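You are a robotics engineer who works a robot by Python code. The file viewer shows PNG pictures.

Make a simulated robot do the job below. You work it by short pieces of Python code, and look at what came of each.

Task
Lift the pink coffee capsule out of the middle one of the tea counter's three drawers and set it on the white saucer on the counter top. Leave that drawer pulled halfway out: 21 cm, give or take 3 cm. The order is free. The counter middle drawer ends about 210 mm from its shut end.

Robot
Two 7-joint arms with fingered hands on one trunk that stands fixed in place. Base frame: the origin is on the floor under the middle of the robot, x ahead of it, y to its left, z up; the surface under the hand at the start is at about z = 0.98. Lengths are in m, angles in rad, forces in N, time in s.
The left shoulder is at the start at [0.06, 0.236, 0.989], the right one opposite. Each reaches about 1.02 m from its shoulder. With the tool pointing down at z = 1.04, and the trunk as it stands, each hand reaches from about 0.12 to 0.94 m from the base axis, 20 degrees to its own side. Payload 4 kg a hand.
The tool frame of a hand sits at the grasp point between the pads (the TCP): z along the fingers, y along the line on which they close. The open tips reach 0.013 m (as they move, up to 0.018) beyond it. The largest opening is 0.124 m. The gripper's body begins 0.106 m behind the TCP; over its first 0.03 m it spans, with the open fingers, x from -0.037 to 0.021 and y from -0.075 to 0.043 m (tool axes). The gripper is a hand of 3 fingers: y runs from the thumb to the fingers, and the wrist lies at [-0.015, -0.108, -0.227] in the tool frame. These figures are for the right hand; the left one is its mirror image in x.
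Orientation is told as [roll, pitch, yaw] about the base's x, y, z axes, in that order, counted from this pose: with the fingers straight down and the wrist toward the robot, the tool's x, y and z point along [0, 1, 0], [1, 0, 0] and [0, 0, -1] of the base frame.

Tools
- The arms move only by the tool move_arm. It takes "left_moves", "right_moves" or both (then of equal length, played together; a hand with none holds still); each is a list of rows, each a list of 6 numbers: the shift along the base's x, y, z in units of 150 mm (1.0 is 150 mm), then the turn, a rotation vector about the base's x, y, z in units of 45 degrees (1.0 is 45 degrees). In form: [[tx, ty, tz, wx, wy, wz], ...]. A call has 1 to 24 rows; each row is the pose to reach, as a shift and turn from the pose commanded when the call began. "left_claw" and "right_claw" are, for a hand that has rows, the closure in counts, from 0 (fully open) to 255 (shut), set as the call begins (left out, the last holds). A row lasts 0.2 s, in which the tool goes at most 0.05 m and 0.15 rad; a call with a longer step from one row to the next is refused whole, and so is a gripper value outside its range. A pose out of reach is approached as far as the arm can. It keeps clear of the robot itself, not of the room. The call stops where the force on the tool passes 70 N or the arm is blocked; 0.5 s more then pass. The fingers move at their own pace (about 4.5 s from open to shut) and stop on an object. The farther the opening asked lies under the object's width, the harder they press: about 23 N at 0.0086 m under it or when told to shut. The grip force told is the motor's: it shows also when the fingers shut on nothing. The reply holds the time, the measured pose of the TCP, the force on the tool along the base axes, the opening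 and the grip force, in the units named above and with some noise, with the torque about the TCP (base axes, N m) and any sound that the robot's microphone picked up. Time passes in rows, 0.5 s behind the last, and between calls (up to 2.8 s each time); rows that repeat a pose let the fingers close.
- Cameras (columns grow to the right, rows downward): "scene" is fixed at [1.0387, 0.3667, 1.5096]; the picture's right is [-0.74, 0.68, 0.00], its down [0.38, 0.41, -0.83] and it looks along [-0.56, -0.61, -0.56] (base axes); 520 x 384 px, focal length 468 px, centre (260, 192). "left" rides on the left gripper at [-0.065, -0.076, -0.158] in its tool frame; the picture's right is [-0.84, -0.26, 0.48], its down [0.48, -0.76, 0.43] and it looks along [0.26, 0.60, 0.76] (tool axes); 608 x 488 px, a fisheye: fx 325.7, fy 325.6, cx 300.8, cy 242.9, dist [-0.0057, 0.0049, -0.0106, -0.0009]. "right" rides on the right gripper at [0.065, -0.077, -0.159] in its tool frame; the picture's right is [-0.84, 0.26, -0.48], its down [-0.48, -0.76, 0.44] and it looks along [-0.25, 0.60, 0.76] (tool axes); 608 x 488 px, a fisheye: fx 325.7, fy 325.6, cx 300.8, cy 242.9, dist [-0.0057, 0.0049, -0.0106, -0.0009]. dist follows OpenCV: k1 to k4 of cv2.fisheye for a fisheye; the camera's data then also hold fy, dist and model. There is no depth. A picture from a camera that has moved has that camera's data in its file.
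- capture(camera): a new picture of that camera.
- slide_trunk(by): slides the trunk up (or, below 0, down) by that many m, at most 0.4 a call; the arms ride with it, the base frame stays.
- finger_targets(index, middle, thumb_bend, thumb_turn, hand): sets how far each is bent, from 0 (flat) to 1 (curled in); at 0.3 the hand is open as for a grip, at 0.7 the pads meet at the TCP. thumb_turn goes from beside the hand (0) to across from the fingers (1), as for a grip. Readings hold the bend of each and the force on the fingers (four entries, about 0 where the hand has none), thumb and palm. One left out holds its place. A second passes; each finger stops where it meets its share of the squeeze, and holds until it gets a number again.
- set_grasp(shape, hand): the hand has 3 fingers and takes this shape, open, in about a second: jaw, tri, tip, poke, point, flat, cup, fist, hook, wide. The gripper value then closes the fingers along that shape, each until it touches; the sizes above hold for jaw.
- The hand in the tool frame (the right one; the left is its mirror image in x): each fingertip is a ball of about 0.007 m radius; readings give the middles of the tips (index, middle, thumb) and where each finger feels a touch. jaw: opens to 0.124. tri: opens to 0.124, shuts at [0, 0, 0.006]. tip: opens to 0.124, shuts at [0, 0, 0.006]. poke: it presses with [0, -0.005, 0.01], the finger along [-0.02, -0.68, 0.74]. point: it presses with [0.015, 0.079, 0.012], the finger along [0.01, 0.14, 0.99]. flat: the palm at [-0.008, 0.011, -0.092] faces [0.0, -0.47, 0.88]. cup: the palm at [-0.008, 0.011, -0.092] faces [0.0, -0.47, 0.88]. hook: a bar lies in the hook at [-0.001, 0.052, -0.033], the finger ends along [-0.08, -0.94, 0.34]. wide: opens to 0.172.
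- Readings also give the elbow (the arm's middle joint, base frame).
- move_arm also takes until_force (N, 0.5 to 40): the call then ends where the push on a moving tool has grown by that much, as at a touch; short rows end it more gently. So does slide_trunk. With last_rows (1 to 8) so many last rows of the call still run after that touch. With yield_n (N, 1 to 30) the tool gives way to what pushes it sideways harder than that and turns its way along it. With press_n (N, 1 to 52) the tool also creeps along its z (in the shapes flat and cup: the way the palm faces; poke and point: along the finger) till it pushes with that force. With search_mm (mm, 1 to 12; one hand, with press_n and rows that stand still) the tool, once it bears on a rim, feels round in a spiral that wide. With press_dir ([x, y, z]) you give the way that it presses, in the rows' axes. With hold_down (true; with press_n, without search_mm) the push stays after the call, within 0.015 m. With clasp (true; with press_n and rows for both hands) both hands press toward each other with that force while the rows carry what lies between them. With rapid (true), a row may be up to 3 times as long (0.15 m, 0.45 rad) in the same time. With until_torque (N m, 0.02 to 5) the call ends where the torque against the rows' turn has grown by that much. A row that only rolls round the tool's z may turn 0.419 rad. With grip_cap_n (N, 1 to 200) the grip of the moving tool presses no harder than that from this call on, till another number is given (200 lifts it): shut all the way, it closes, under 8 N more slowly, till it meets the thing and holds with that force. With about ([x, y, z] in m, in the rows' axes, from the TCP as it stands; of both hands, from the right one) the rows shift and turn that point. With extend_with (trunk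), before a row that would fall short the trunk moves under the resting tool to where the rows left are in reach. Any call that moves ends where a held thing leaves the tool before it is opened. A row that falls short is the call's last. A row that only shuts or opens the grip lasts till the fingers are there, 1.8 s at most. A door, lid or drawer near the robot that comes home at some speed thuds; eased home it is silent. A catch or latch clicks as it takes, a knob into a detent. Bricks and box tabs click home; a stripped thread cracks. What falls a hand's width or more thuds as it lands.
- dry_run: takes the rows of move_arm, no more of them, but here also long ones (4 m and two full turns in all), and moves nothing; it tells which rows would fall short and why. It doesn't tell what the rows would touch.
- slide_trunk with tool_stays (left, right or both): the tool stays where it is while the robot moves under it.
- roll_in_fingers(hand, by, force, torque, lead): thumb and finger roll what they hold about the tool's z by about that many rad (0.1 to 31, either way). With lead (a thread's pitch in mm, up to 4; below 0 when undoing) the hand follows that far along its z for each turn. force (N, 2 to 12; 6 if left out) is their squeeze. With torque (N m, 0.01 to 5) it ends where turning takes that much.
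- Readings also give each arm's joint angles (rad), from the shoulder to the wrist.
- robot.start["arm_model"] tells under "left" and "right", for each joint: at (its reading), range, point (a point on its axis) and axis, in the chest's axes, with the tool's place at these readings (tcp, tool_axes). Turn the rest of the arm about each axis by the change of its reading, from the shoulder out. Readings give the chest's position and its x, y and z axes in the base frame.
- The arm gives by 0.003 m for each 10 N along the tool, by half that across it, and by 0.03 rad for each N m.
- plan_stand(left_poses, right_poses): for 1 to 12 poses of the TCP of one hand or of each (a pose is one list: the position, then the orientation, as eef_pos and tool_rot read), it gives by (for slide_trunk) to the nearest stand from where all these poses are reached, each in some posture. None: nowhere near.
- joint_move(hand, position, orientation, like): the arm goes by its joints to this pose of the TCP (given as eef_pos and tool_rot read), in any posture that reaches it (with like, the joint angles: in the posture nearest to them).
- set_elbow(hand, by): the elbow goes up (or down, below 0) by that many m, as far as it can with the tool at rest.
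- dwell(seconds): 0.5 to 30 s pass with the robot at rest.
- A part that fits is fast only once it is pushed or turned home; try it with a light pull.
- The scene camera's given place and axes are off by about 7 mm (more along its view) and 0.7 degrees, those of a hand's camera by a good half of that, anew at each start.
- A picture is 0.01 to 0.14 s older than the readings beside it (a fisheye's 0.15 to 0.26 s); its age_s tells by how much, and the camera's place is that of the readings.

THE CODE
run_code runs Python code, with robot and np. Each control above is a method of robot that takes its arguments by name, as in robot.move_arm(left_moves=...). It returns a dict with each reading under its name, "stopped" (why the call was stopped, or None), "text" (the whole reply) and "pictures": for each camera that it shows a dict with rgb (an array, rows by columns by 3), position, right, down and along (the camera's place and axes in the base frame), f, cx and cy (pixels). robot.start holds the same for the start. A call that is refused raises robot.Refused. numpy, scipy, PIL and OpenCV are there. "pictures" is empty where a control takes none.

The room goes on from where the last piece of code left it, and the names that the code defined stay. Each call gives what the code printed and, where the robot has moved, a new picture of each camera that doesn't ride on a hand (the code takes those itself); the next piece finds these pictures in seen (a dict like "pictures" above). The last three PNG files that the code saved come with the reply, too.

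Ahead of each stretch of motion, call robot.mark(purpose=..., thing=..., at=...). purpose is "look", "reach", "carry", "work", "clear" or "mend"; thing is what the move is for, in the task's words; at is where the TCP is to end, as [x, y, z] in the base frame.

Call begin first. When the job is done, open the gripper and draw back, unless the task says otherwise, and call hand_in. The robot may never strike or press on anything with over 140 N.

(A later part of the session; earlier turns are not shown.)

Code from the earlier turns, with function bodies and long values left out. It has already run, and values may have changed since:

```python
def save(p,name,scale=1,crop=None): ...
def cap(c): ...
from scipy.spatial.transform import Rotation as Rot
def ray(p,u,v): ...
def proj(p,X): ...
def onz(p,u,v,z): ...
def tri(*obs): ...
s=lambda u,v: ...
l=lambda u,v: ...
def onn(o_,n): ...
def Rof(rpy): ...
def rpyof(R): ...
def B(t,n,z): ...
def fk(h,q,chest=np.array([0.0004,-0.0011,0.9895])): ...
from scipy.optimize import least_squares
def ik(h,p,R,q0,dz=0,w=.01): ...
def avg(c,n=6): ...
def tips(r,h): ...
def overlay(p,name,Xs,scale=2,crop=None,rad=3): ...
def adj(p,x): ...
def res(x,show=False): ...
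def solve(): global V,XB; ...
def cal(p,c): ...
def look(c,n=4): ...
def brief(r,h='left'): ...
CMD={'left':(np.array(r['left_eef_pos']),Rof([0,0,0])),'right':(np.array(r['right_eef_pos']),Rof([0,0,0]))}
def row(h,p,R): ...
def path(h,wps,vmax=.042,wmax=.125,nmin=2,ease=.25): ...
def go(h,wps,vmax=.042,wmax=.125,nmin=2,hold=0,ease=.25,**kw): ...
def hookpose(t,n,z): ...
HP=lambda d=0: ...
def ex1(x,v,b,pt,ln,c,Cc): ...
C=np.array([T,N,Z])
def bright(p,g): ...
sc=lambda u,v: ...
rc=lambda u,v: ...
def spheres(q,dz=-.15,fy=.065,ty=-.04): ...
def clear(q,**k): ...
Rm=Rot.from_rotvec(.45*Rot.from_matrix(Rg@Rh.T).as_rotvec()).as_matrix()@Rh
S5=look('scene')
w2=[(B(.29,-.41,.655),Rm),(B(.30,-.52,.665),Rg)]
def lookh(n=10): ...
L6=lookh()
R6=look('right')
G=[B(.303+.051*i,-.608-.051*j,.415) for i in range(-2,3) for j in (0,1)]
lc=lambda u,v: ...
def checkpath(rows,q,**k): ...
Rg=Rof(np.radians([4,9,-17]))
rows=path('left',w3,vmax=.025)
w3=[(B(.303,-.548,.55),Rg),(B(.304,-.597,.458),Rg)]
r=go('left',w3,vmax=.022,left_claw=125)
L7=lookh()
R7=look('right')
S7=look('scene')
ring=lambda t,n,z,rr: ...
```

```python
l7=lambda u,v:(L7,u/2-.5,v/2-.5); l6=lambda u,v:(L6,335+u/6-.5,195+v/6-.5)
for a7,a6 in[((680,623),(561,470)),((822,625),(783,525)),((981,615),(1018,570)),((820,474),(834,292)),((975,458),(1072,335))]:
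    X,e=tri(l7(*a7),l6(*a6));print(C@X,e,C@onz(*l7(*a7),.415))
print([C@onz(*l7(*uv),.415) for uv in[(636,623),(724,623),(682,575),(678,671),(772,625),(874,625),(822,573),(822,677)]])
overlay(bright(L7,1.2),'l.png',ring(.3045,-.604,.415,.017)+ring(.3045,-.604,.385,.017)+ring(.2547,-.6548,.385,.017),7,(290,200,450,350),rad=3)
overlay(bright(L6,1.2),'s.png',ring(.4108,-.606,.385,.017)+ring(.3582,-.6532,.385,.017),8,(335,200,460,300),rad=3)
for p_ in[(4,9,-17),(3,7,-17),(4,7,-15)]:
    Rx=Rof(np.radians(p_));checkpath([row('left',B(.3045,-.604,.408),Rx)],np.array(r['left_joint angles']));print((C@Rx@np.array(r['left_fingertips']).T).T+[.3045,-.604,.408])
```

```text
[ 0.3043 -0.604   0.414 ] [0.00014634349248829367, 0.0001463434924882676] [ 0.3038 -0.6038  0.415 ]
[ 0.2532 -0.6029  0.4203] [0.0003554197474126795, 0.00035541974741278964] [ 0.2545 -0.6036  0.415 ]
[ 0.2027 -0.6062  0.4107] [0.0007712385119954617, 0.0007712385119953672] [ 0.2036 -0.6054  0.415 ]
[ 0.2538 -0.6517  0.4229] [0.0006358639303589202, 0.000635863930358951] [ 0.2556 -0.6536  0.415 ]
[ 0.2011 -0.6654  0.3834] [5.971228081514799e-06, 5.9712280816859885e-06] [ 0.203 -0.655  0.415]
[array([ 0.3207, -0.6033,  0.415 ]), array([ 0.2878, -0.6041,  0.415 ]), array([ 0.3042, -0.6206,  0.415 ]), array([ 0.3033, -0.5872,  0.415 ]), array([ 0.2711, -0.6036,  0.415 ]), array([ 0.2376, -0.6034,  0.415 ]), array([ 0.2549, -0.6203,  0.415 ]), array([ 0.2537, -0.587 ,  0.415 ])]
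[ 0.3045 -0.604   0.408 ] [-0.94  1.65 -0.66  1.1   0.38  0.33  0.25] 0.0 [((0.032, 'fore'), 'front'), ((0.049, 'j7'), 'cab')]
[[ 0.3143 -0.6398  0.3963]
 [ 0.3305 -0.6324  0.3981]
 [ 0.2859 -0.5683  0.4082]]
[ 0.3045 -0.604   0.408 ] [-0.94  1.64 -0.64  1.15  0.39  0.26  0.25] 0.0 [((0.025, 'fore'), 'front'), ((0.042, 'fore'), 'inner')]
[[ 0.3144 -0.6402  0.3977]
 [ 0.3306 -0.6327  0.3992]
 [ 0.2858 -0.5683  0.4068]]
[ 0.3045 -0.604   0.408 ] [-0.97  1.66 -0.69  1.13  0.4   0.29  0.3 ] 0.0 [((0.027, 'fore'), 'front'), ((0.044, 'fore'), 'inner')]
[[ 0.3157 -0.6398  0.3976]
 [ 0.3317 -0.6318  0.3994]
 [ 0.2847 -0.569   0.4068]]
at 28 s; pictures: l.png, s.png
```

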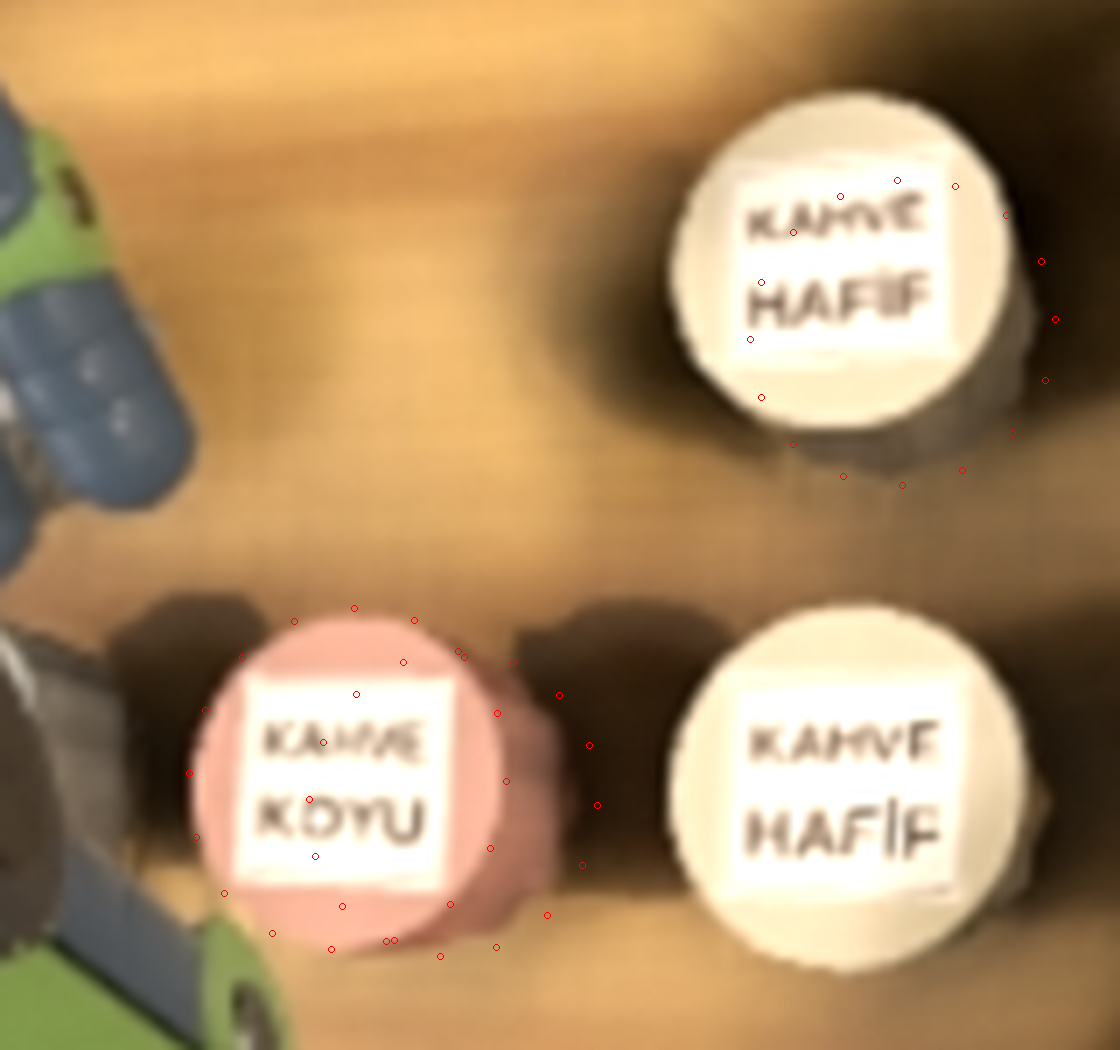

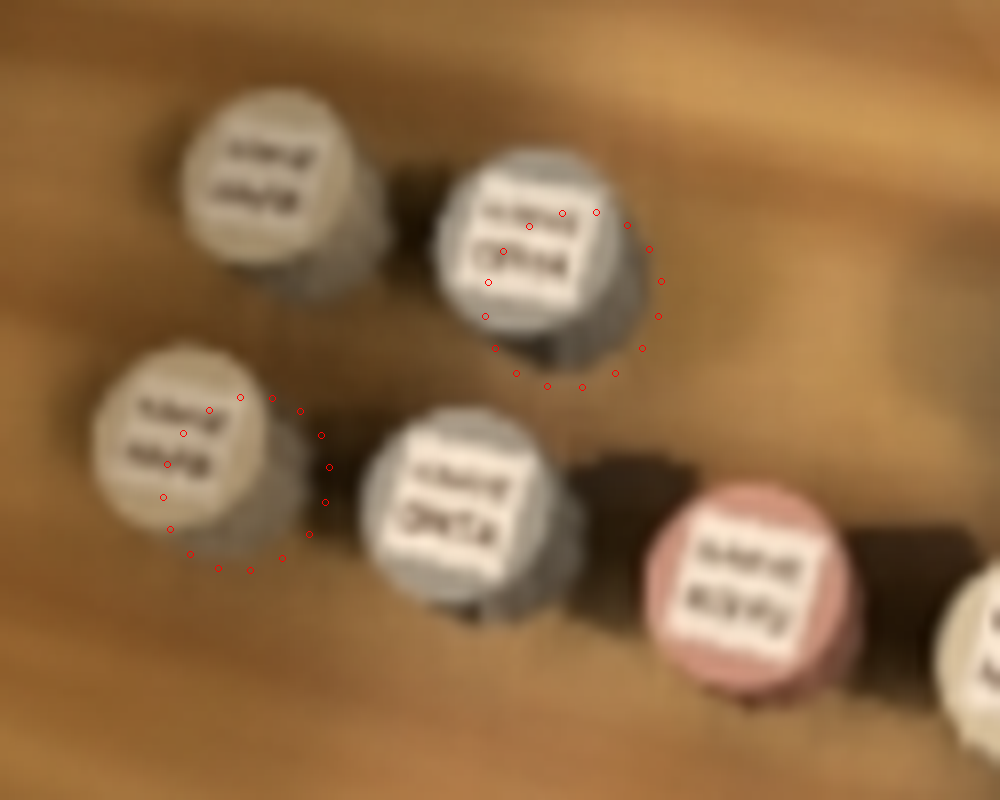

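```python
X,e=tri(sc(552,541),lc(1160,857));print('floor corner',C@X,e)
X,e=tri(l7(330,838),(R7,133/3-.5,130+350/3-.5));print('floor corner L',C@X,e)
Rg=Rof(np.radians([3,7,-17]))
robot.mark(purpose='reach',thing='pink coffee capsule',at=list(B(.304,-.6035,.412)))
r=go('left',[(B(.304,-.6025,.435),Rg),(B(.304,-.6035,.412),Rg)],vmax=.009,until_force=4)
print((C@tips(r,'left').T).T)
L8=lookh();S8=look('scene')
overlay(L8,'l.png',ring(.304,-.604,.415,.0165)+list(tips(r,'left')),2,rad=2);save(S8,'s.png',5,(160,220,400,384))
```

```text
floor corner [ 0.0387 -0.4671  0.3899] [0.0009208129445151423, 0.000920812944515165]
floor corner L [ 0.5143 -0.4738  0.3911] [0.0055798146097548185, 0.005579814609754691]
7 rows; err [ 0.0003 -0.0018  0.0002] [0.0049 0.0004 0.0011]
stopped None t 31.1 tnz [ 0.3043 -0.6053  0.4122] rot [0.057, 0.124, -0.295] F tnz [-0.5661  0.2821  0.    ] gap 0.0634 0.0
 bend [0.5, 0.5, 0.49, 1.0] ff [0.0, 0.0, 0.0, 0.0, 0.0, 0.0] tips [[-0.0086, 0.0376, 0.0053], [0.0093, 0.0384, 0.0046], [0.0, -0.0398, 0.0061]] q [-0.955, 1.623, -0.649, 1.166, 0.38, 0.255, 0.255] elbow [ 0.1665 -0.2702  0.8966] chest [0.0019, -0.0008, 0.8389]
[[ 0.3143 -0.6415  0.4018]
 [ 0.3305 -0.6339  0.4034]
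 [ 0.2856 -0.5696  0.4111]]
at 31 s; pictures: scene, l.png, s.png
```

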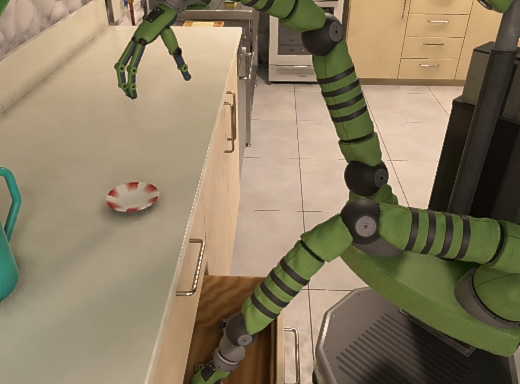

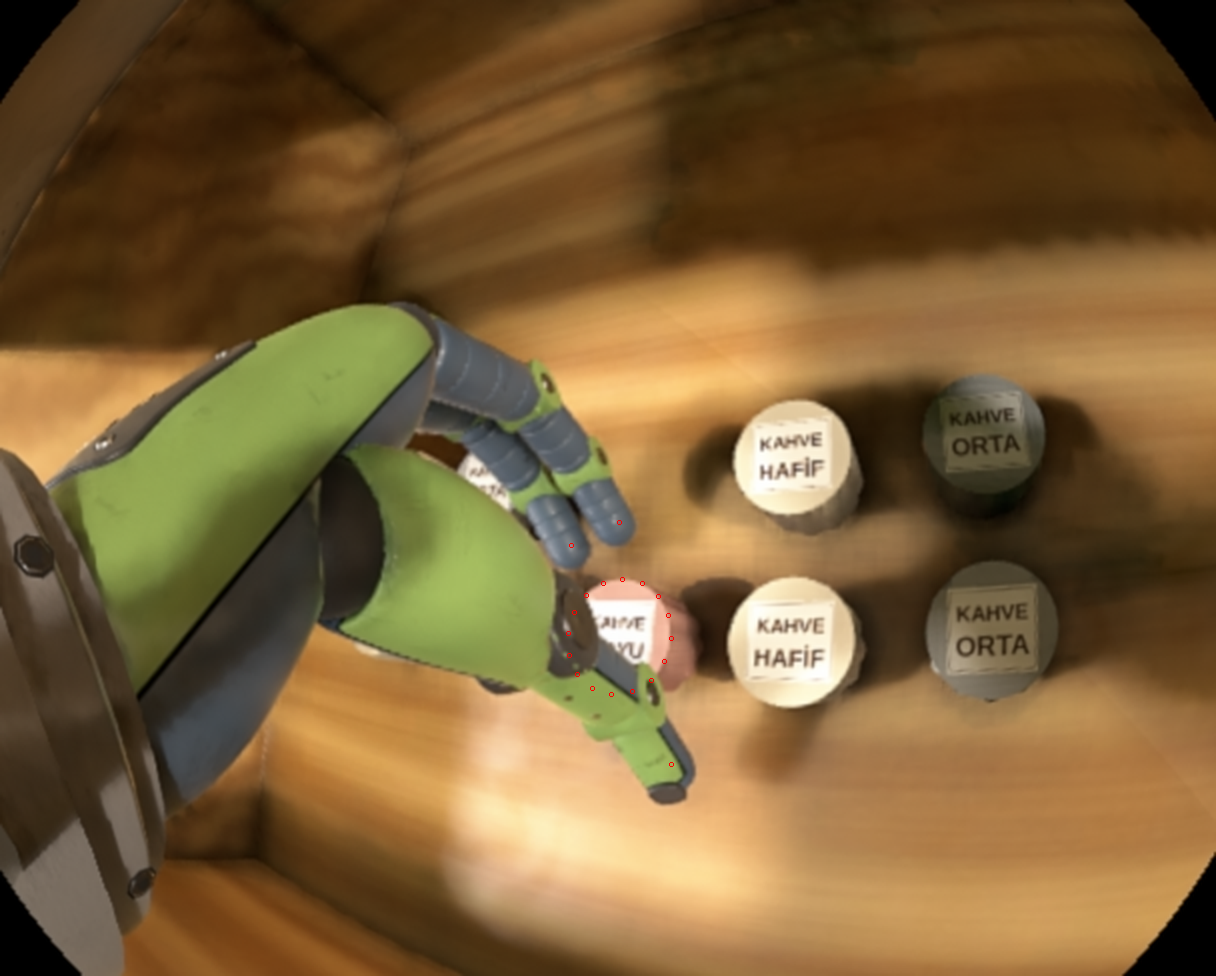

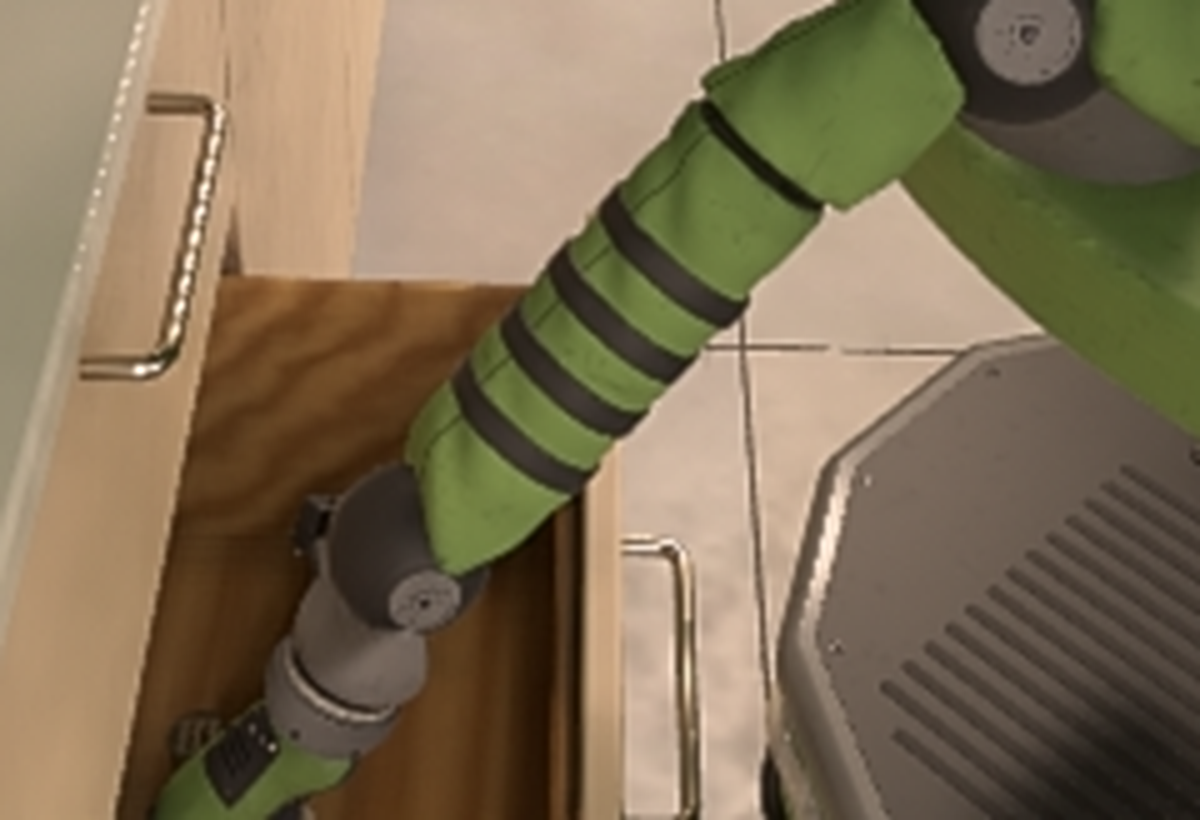

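```python
robot.mark(purpose='reach',thing='pink coffee capsule',at=list(B(.304,-.603,.4102)))
r=go('left',[(B(.304,-.603,.4102),Rg)],nmin=3,hold=5,left_claw=255,grip_cap_n=8)
print((C@tips(r,'left').T).T)
L9=lookh()
overlay(L9,'l.png',ring(.304,-.604,.415,.0165)+list(tips(r,'left')),4,(200,180,480,420),rad=2)
```

```text
8 rows; err [ 0.0002 -0.0017  0.0016] [ 0.0044 -0.0015  0.0011]
stopped None t 34.0 tnz [ 0.3042 -0.6047  0.4118] rot [0.057, 0.122, -0.295] F tnz [ 0.0004 -0.2828  2.    ] gap 0.0338 8.3
 bend [0.6, 0.6, 0.58, 1.0] ff [4.0, 3.1, 0.0, 0.0, 7.0, 0.1] tips [[-0.0086, 0.0234, 0.004], [0.0095, 0.0235, 0.0051], [0.0, -0.0241, 0.0081]] q [-0.955, 1.623, -0.648, 1.168, 0.38, 0.251, 0.253] elbow [ 0.1662 -0.266   0.896 ] chest [0.0018, -0.0008, 0.839]
  left_touch: [[-0.0083, 0.0178, 0.006], [0.0081, 0.0182, 0.0048], [0.0004, -0.0144, 0.001]]
[[ 0.3075 -0.6287  0.4045]
 [ 0.3235 -0.6202  0.4044]
 [ 0.2928 -0.5826  0.4067]]
at 34 s; pictures: scene, l.png
```

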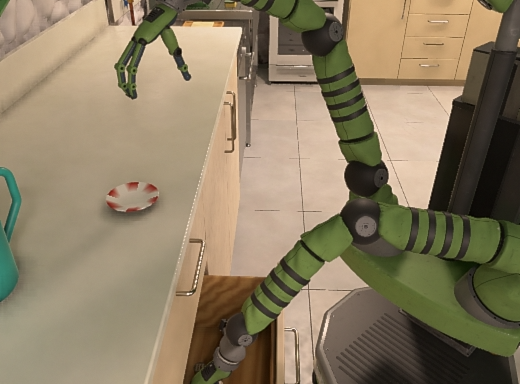

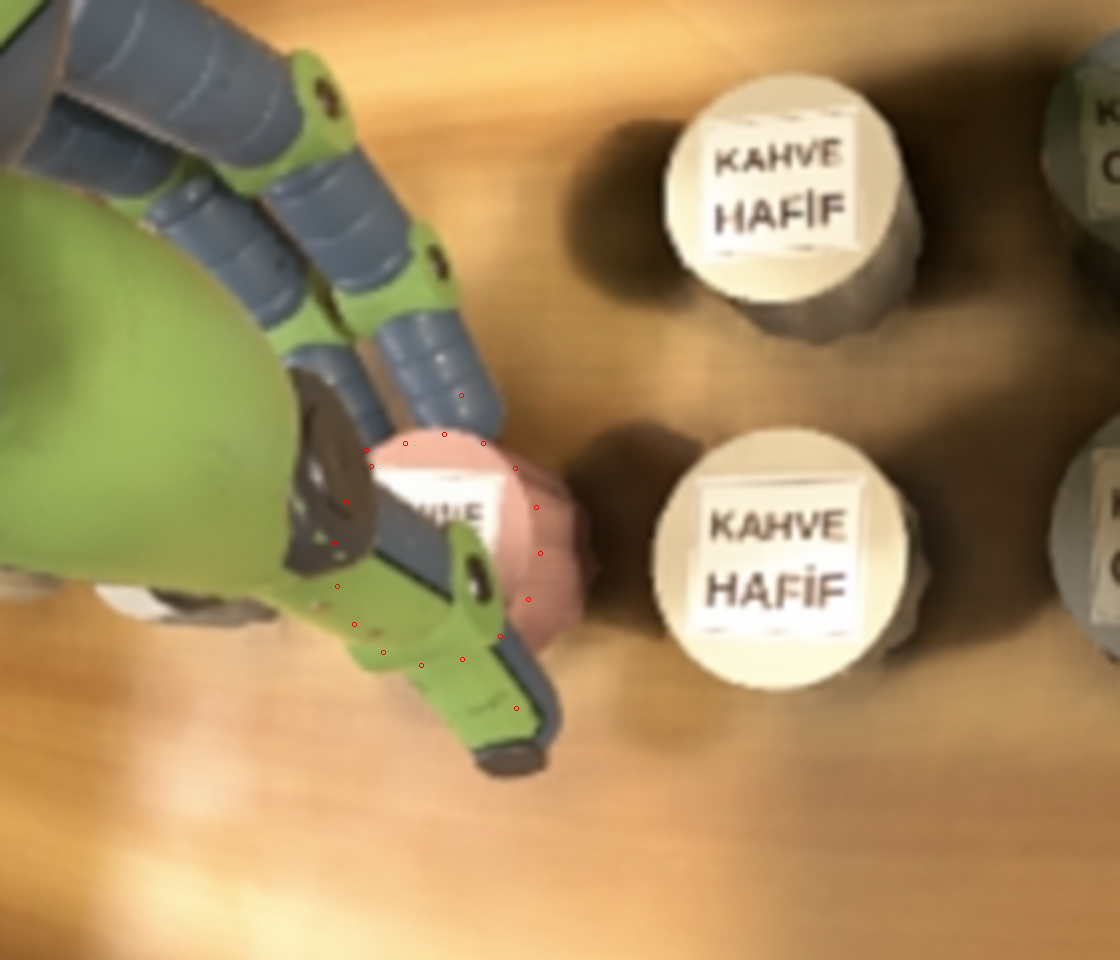

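```python
rim=np.array([C@onz(R7,u/3-.5,130+v/3-.5,.9896) for u,v in[(452,210),(475,146),(547,113),(640,135),(697,203),(690,282),(620,333),(530,324),(470,272)]])
f=least_squares(lambda x:np.hypot(rim[:,0]-x[0],rim[:,1]-x[1])-x[2],[.23,-.75,.05]);print('saucer',f.x,f.fun)
print(r['trunk travel left (down, up)'])
for pit in (4,2,0,-2,-4,-7):
    rp=list(np.radians([3,pit,-45]))
    p=B(.2295,-.746,1.008)
    print(pit,robot.plan_stand(left_poses=[list(p)+rp,list(p+[0,0,.02])+rp])['text'],[ (lambda o:(o[0].round(2),round(o[1],4)))(ik('left',p,Rof(rp),np.array([-.8,1.3,-.3,.5,0,.9,0]),dz,w=.002)) for dz in (.22,)])
Rc=Rof(np.radians([3,5,-30]))
w4=[(B(.304,-.600,.445),Rg),(B(.303,-.548,.55),Rg),(B(.28,-.525,.68),Rc)]
rows=path('left',w4,vmax=.025);checkpath(rows,np.array(r['left_joint angles']));print(robot.dry_run(left_moves=rows)['text'])
```

```text
saucer [ 0.2328 -0.7529  0.0535] [-0.0007  0.0003 -0.0001  0.0002  0.0002 -0.0007  0.0001  0.0007 -0.0001]
[-0.202, 0.388]
4 by: None [(array([-0.76,  1.68, -0.28,  0.21, -0.  ,  0.92, -0.04]), np.float64(0.006))]
2 by: None [(array([-0.77,  1.64, -0.28,  0.29,  0.  ,  0.85, -0.04]), np.float64(0.0001))]
0 by: None [(array([-0.8 ,  1.54, -0.28,  0.5 , -0.01,  0.7 , -0.04]), np.float64(0.0))]
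-2 by: None [(array([-0.81,  1.49, -0.27,  0.62, -0.01,  0.6 , -0.04]), np.float64(0.0))]
-4 by: None [(array([-0.82,  1.46, -0.27,  0.71, -0.01,  0.51, -0.03]), np.float64(0.0))]
-7 by: None [(array([-0.83,  1.42, -0.27,  0.82, -0.02,  0.39, -0.03]), np.float64(0.0))]
[ 0.304  -0.603   0.4132] [-0.95  1.62 -0.64  1.16  0.38  0.25  0.25] 0.0 [((0.027, 'fore'), 'front'), ((0.044, 'fore'), 'inner')]
[ 0.304  -0.6025  0.4223] [-0.95  1.6  -0.64  1.18  0.38  0.26  0.24] 0.0 [((0.033, 'fore'), 'front'), ((0.049, 'cam'), 'cab')]
[ 0.304  -0.601   0.4372] [-0.96  1.57 -0.64  1.21  0.37  0.26  0.24] 0.0 [((0.042, 'fore'), 'front'), ((0.044, 'cam'), 'cab')]
[ 0.3042 -0.597   0.4578] [-0.98  1.52 -0.64  1.25  0.37  0.27  0.23] 0.0 [((0.04, 'flange'), 'cab'), ((0.052, 'fore'), 'front')]
[ 0.3054 -0.5868  0.4794] [-1.    1.46 -0.63  1.32  0.36  0.25  0.21] 0.0 [((0.037, 'palm'), 'cab'), ((0.055, 'j7'), 'front')]
[ 0.3064 -0.5739  0.4995] [-1.01  1.4  -0.63  1.4   0.36  0.24  0.19] 0.0 [((0.038, 'knuck'), 'cab'), ((0.05, 'j7'), 'front')]
[ 0.3065 -0.5609  0.5196] [-1.03  1.34 -0.63  1.47  0.35  0.23  0.18] 0.0 [((0.034, 'knuck'), 'cab'), ((0.048, 'flange'), 'front')]
[ 0.3046 -0.5505  0.5411] [-1.06  1.29 -0.64  1.53  0.34  0.23  0.17] 0.0 [((0.038, 'knuck'), 'cab'), ((0.04, 'thumb'), 'inner')]
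[ 0.3001 -0.5451  0.5639] [-1.09  1.24 -0.65  1.56  0.34  0.25  0.17] 0.0 [((0.034, 'thumb'), 'inner'), ((0.039, 'pip'), 'cab')]
[ 0.2956 -0.5406  0.587 ] [-1.11  1.19 -0.65  1.59  0.32  0.26  0.15] 0.0 [((0.029, 'thumb'), 'inner'), ((0.034, 'pip'), 'cab')]
[ 0.2913 -0.5362  0.6101] [-1.12  1.14 -0.65  1.62  0.3   0.27  0.12] 0.0 [((0.032, 'thumb'), 'inner'), ((0.037, 'pip'), 'cab')]
[ 0.2872 -0.5322  0.6334] [-1.12  1.08 -0.64  1.64  0.28  0.28  0.08] 0.0 [((0.035, 'thumb'), 'front'), ((0.04, 'pip'), 'cab')]
[ 0.2839 -0.5289  0.6538] [-1.12  1.03 -0.62  1.66  0.26  0.28  0.04] 0.0 [((0.037, 'thumb'), 'front'), ((0.043, 'pip'), 'cab')]
[ 0.2817 -0.5267  0.6684] [-1.12  0.99 -0.61  1.67  0.24  0.29  0.01] 0.0 [((0.044, 'pip'), 'cab'), ((0.044, 'thumb'), 'front')]
[ 0.2804 -0.5254  0.6771] [-1.12  0.97 -0.6   1.68  0.23  0.29 -0.01] 0.0 [((0.046, 'pip'), 'cab'), ((0.05, 'thumb'), 'front')]
[ 0.28  -0.525  0.68 ] [-1.12  0.96 -0.6   1.68  0.23  0.29 -0.02] 0.0 [((0.046, 'pip'), 'cab'), ((0.052, 'thumb'), 'front')]
every row is in reach
left fingertips at the last pose, as now bent (base frame): [[0.584, -0.193, 0.672], [0.594, -0.177, 0.673], [0.548, -0.162, 0.674]]
at 34 s; pictures: scene
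```

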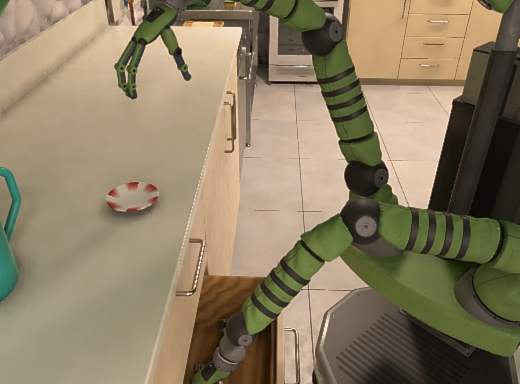

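```python
for pit in (-10,-14,-18,-25):
    rp=list(np.radians([3,pit,-45]));p=B(.231,-.746,1.008)
    print(pit,robot.plan_stand(left_poses=[list(p)+rp])['text'])
for pit in (2,0,-2,-4,-7,-10,-14):
    Rp=Rof(np.radians([3,pit,-45]))
    ws=w4+[(B(.25,-.65,.68),Rp),(B(.231,-.746,1.03-.37),Rp),(B(.231,-.746,1.008-.37),Rp)]
    print(pit,robot.dry_run(left_moves=[row('left',*x) for x in ws])['text'].split('\n')[0])
```

```text
-10 by: 0.3
-14 by: 0.3
-18 by: 0.3
-25 by: 0.3
2 every row is in reach
0 every row is in reach
-2 every row is in reach
-4 every row is in reach
-7 every row is in reach
-10 every row is in reach
-14 every row is in reach
at 34 s; pictures: scene
```

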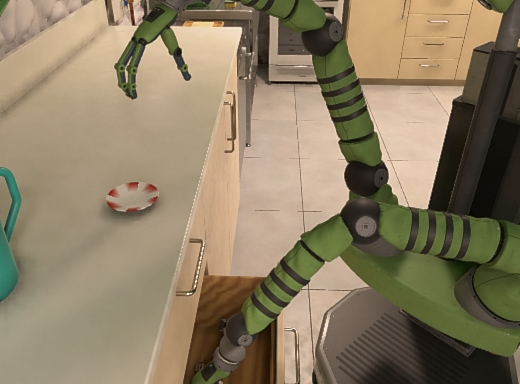

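```python
robot.mark(purpose='carry',thing='pink coffee capsule',at=list(B(.231,-.747,1.005)))
Rc=Rof(np.radians([3,4,-38]))
w4=[(B(.304,-.600,.445),Rg),(B(.303,-.548,.55),Rg),(B(.275,-.522,.68),Rc)]
r=go('left',w4,vmax=.025)
L10=lookh();R10=look('right');S10=look('scene')
save(L10,'l.png',2);save(R10,'r.png',3,(0,130,250,488))
print(clear(np.array(r['left_joint angles'])))
for d in (.1,.15,.2,.25,.3,.36):print(d,sorted(clear(np.array(r['left_joint angles']),dz=-.15+d).values())[0])
```

```text
16 rows; err [ 0.0009 -0.0016  0.0009] [0.0001 0.004  0.0004]
stopped None t 37.8 tnz [ 0.2759 -0.5236  0.6809] rot [0.05, 0.073, -0.663] F tnz [-0.0702 -0.3537 -0.1   ] gap 0.0334 8.3
 bend [0.6, 0.6, 0.59, 1.0] ff [3.7, 2.7, 0.1, 0.0, 6.0, 0.0] tips [[-0.0086, 0.0234, 0.004], [0.0095, 0.0235, 0.0051], [0.0001, -0.0236, 0.0084]] q [-1.028, 0.899, -0.471, 1.714, 0.147, 0.243, -0.12] elbow [ 0.213  -0.1404  1.1403] chest [0.0018, -0.0005, 0.839]
  left_touch: [[-0.0086, 0.0188, 0.0056], [0.007, 0.0181, 0.005], [-0.0003, -0.0145, 0.0008]]
{'front': (0.051, 'thumb'), 'inner': (0.087, 'thumb'), 'cab': (0.05, 'pip'), 'tophandle': (0.076, 'palm'), 'top': (0.132, 'flange'), 'midhandle': (0.1, 'thumb')}
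0.1 (0.026, 'pip')
0.15 (0.014, 'pip')
0.2 (0.026, 'pip')
0.25 (0.024, 'pip')
0.3 (0.041, 'pip')
0.36 (0.068, 'tip')
at 38 s; pictures: scene, l.png, r.png
```

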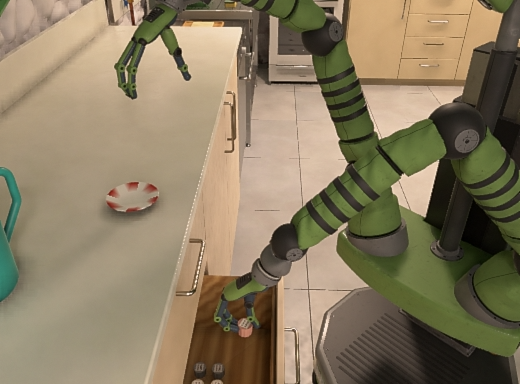

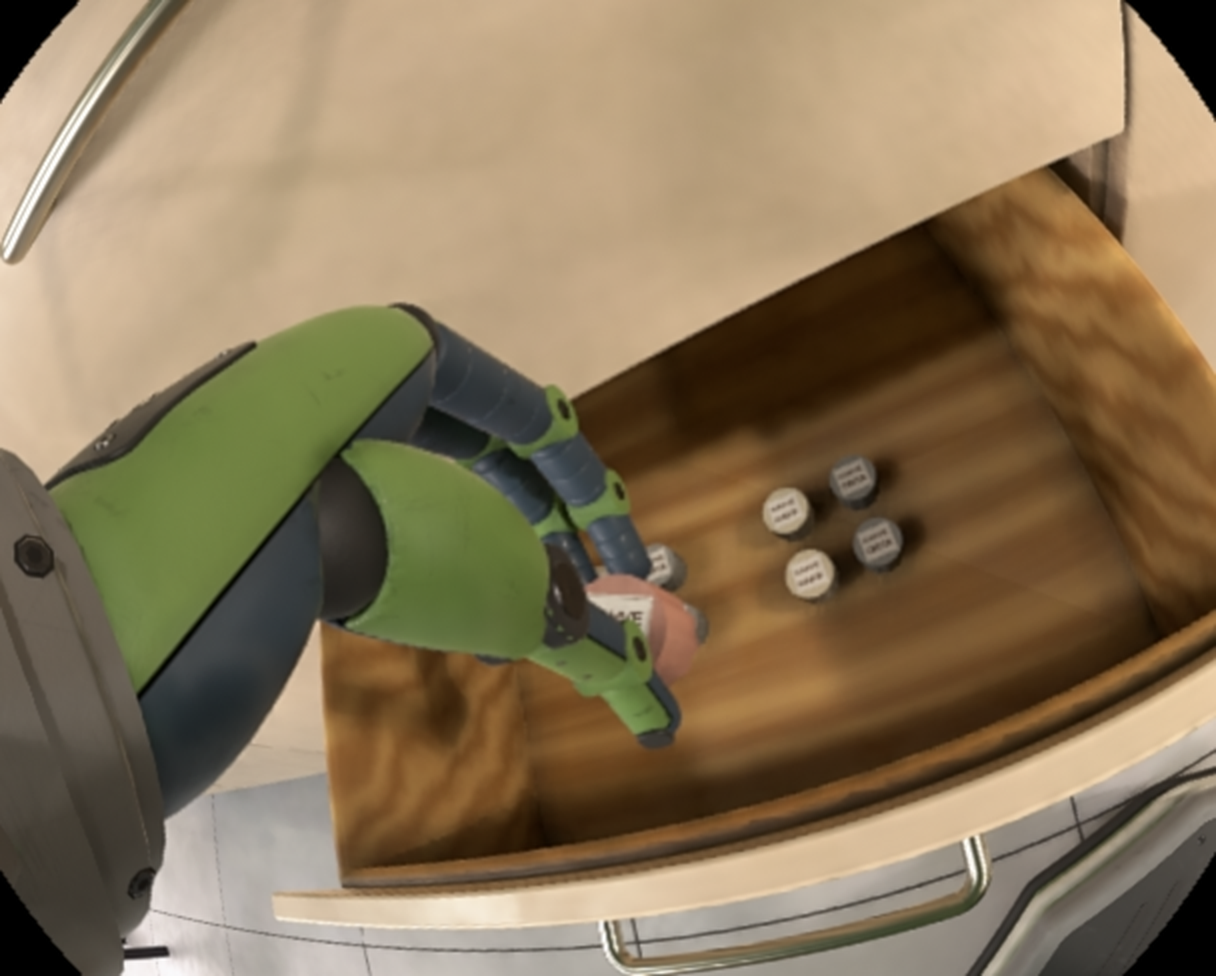

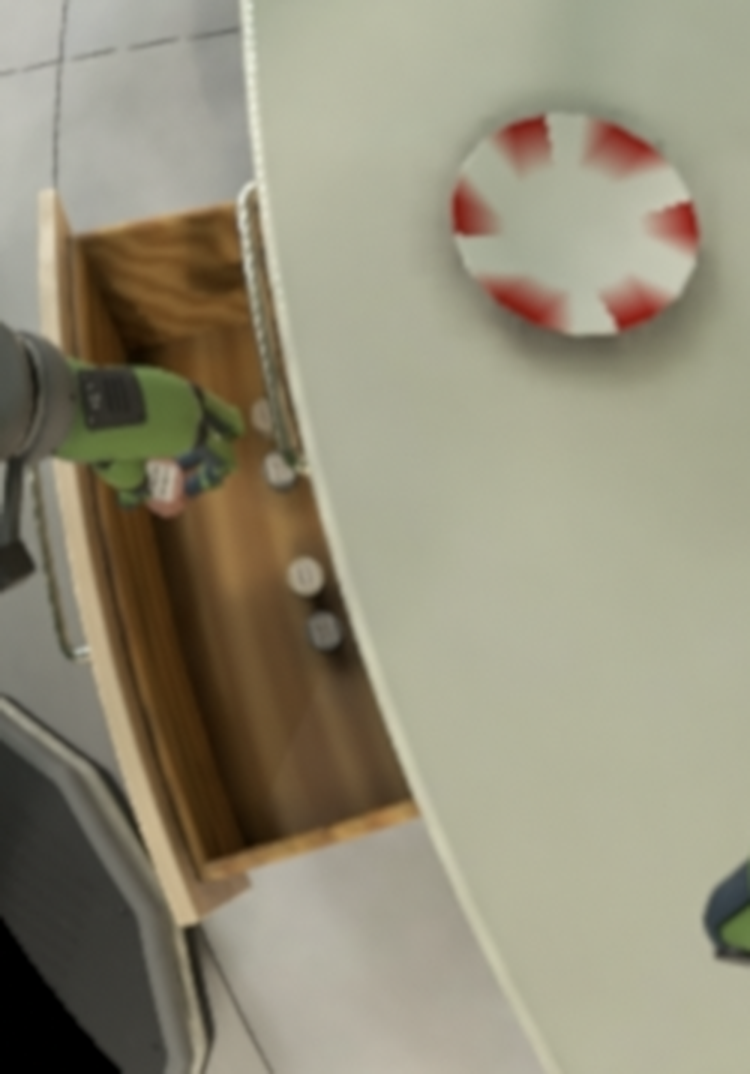

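```python
X,e=tri((S10,213,317),(R10,243/3-.5,130+425/3-.5));k=C@X;print(k,e,'clearance',k[1]+.613)
assert k[1]+.613>.018
robot.mark(purpose='carry',thing='pink coffee capsule',at=list(B(.231,-.747,1.005)))
z0=r['chest position'][2]
r=robot.slide_trunk(by=.37,tool_stays='right');brief(r);brief(r,'right')
CMD['left']=(np.array(r['left_eef_pos']),Rc)
L11=lookh();R11=look('right',8);S11=look('scene',8)
overlay(L11,'l.png',ring(.231,-.751,.9896,.0535),2,rad=2);overlay(R11,'r.png',ring(.231,-.751,.9896,.0535),2,rad=2);overlay(S11,'s.png',ring(.231,-.751,.9896,.0535)+list(tips(r,'left')),5,(90,100,330,240),rad=2)
```

```text
[ 0.2871 -0.5946  0.7094] [0.0002294992982944075, 0.00022949929829436727] clearance 0.01837427785104473
stopped None t 44.0 tnz [ 0.275  -0.5234  1.0488] rot [0.052, 0.074, -0.665] F tnz [-0.212 -0.071 -0.4  ] gap 0.031 8.3
 bend [0.6, 0.6, 0.6, 1.0] ff [3.6, 3.0, 0.1, 0.0, 6.2, 0.1] tips [[-0.0086, 0.0234, 0.004], [0.0095, 0.0235, 0.0051], [0.0001, -0.0236, 0.0084]] q [-1.04, 0.904, -0.489, 1.716, 0.201, 0.243, -0.164] elbow [ 0.2087 -0.1404  1.512 ] chest [0.0022, -0.0003, 1.2084]
  left_touch: [[-0.0067, 0.0181, 0.0059], [0.0074, 0.0183, 0.0053], [0.0001, -0.0145, 0.0004]]
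stopped None t 44.0 tnz [ 0.054  -0.7121  1.1601] rot [0.003, 0.001, 0.0] F tnz [-0.5661  0.2821  0.    ] gap 0.1237 0.1
 bend [0.3, 0.3, 0.3, 0.98] ff [0.0, 0.1, 0.1, 0.0, 0.1, 0.1] tips [[0.008, 0.0696, 0.0051], [-0.0088, 0.0686, 0.0048], [0.0001, -0.0693, 0.002]] q [0.318, 0.061, -0.112, 2.007, 0.019, 0.354, -0.56] elbow [-0.1928 -0.3597  1.5693] chest [0.0022, -0.0003, 1.2084]
  left_touch: [[-0.0067, 0.0181, 0.0059], [0.0074, 0.0183, 0.0053], [0.0001, -0.0145, 0.0004]]
at 44 s; pictures: scene, l.png, r.png, s.png
```

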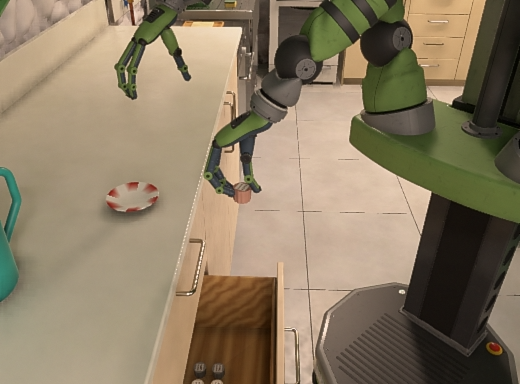

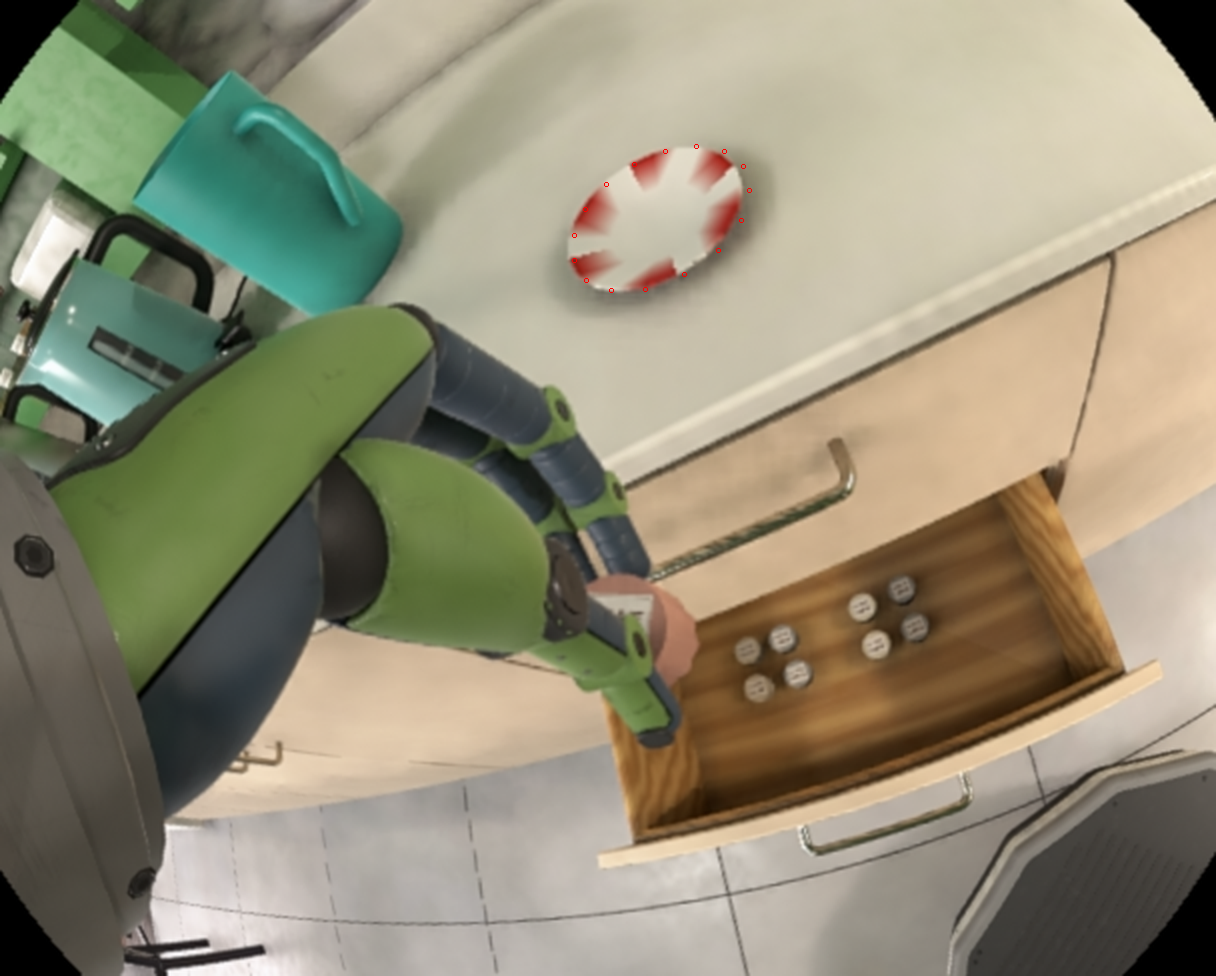

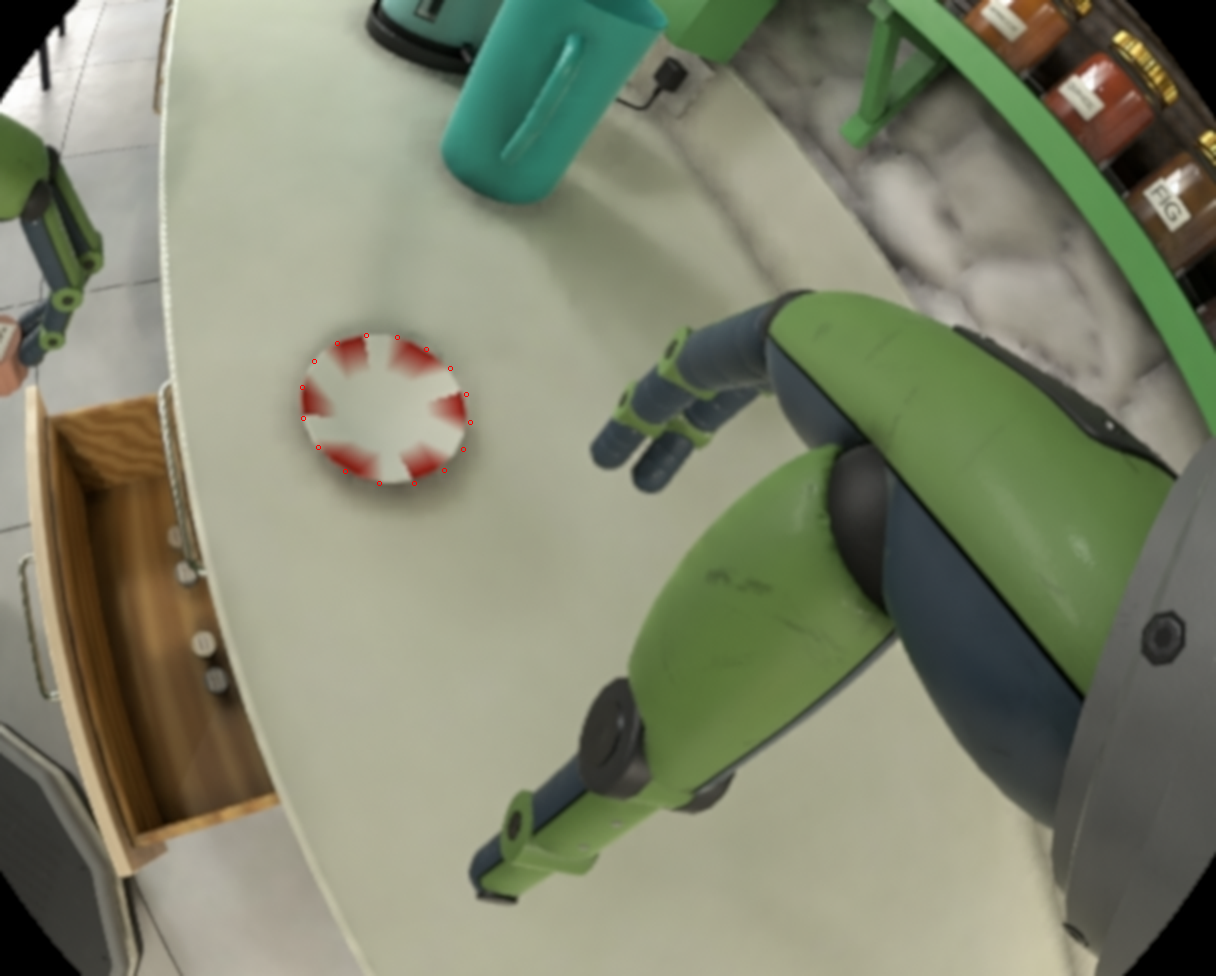

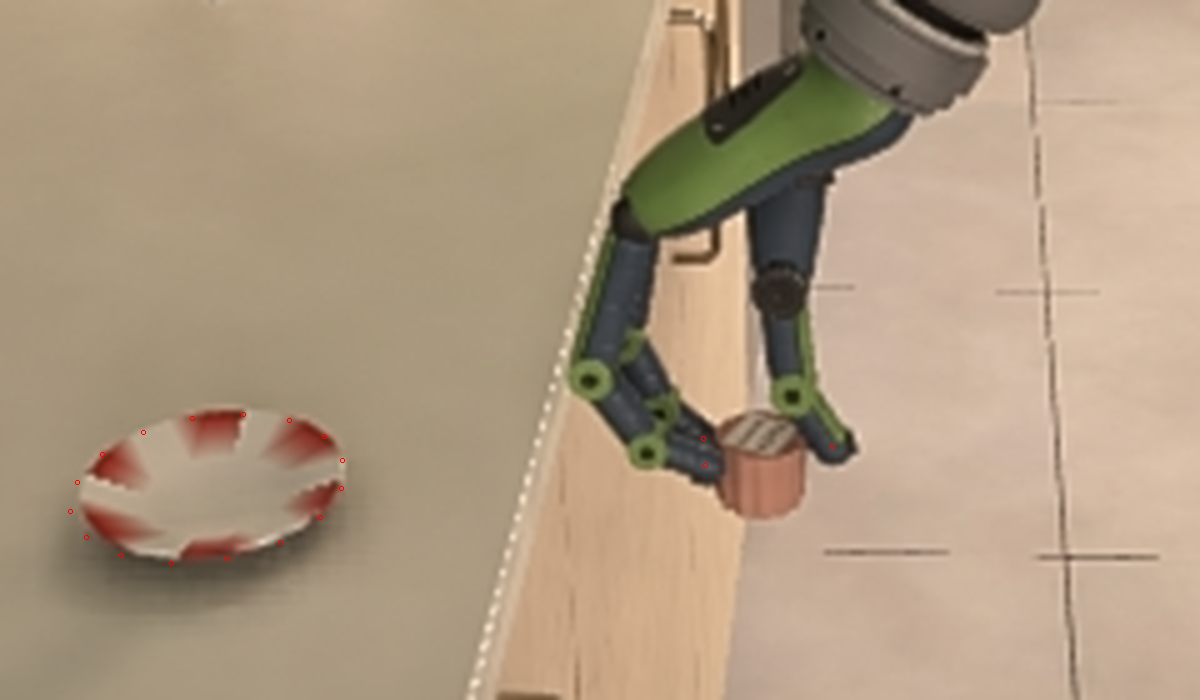

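```python
Rp=Rof(np.radians([3,0.5,-45]))
w5=[(B(.24,-.715,1.042),Rp),(B(.232,-.748,1.02),Rp)]
rows=path('left',w5,vmax=.022,ease=.3)
d=robot.dry_run(left_moves=rows+[row('left',B(.232,-.748,.995),Rp)])['text'];print(d)
assert d.startswith('every row')
robot.mark(purpose='carry',thing='pink coffee capsule',at=list(B(.232,-.748,1.003)))
r=go('left',w5,vmax=.022,ease=.3)
L12=lookh();R12=look('right',8);S12=look('scene',8)
overlay(L12,'l.png',ring(.231,-.751,.9896,.0535),2,rad=2);save(R12,'r.png',4,(60,60,340,290));save(S12,'s.png',7,(70,110,220,240))
```

```text
every row is in reach
left fingertips at the last pose, as now bent (base frame): [[0.702, -0.387, 0.99], [0.715, -0.375, 0.991], [0.676, -0.348, 0.988]]
16 rows; err [-0.0004  0.0017  0.0025] [-0.0001 -0.001   0.0034]
stopped None t 48.5 tnz [ 0.2316 -0.7463  1.0225] rot [0.053, 0.008, -0.782] F tnz [0.0706 0.0708 0.2   ] gap 0.0308 8.1
 bend [0.59, 0.6, 0.6, 1.0] ff [3.6, 3.0, 0.1, 0.0, 6.2, 0.1] tips [[-0.0086, 0.0234, 0.004], [0.0095, 0.0235, 0.0051], [0.0001, -0.0236, 0.0084]] q [-0.838, 1.525, -0.415, 0.515, 0.171, 0.721, -0.093] elbow [ 0.2146 -0.2681  1.2935] chest [0.0025, -0.0007, 1.2084]
  left_touch: [[-0.0067, 0.0174, 0.0052], [0.0064, 0.0182, 0.0046], [0.0007, -0.0143, 0.0011]]
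at 49 s; pictures: scene, l.png, r.png, s.png
```

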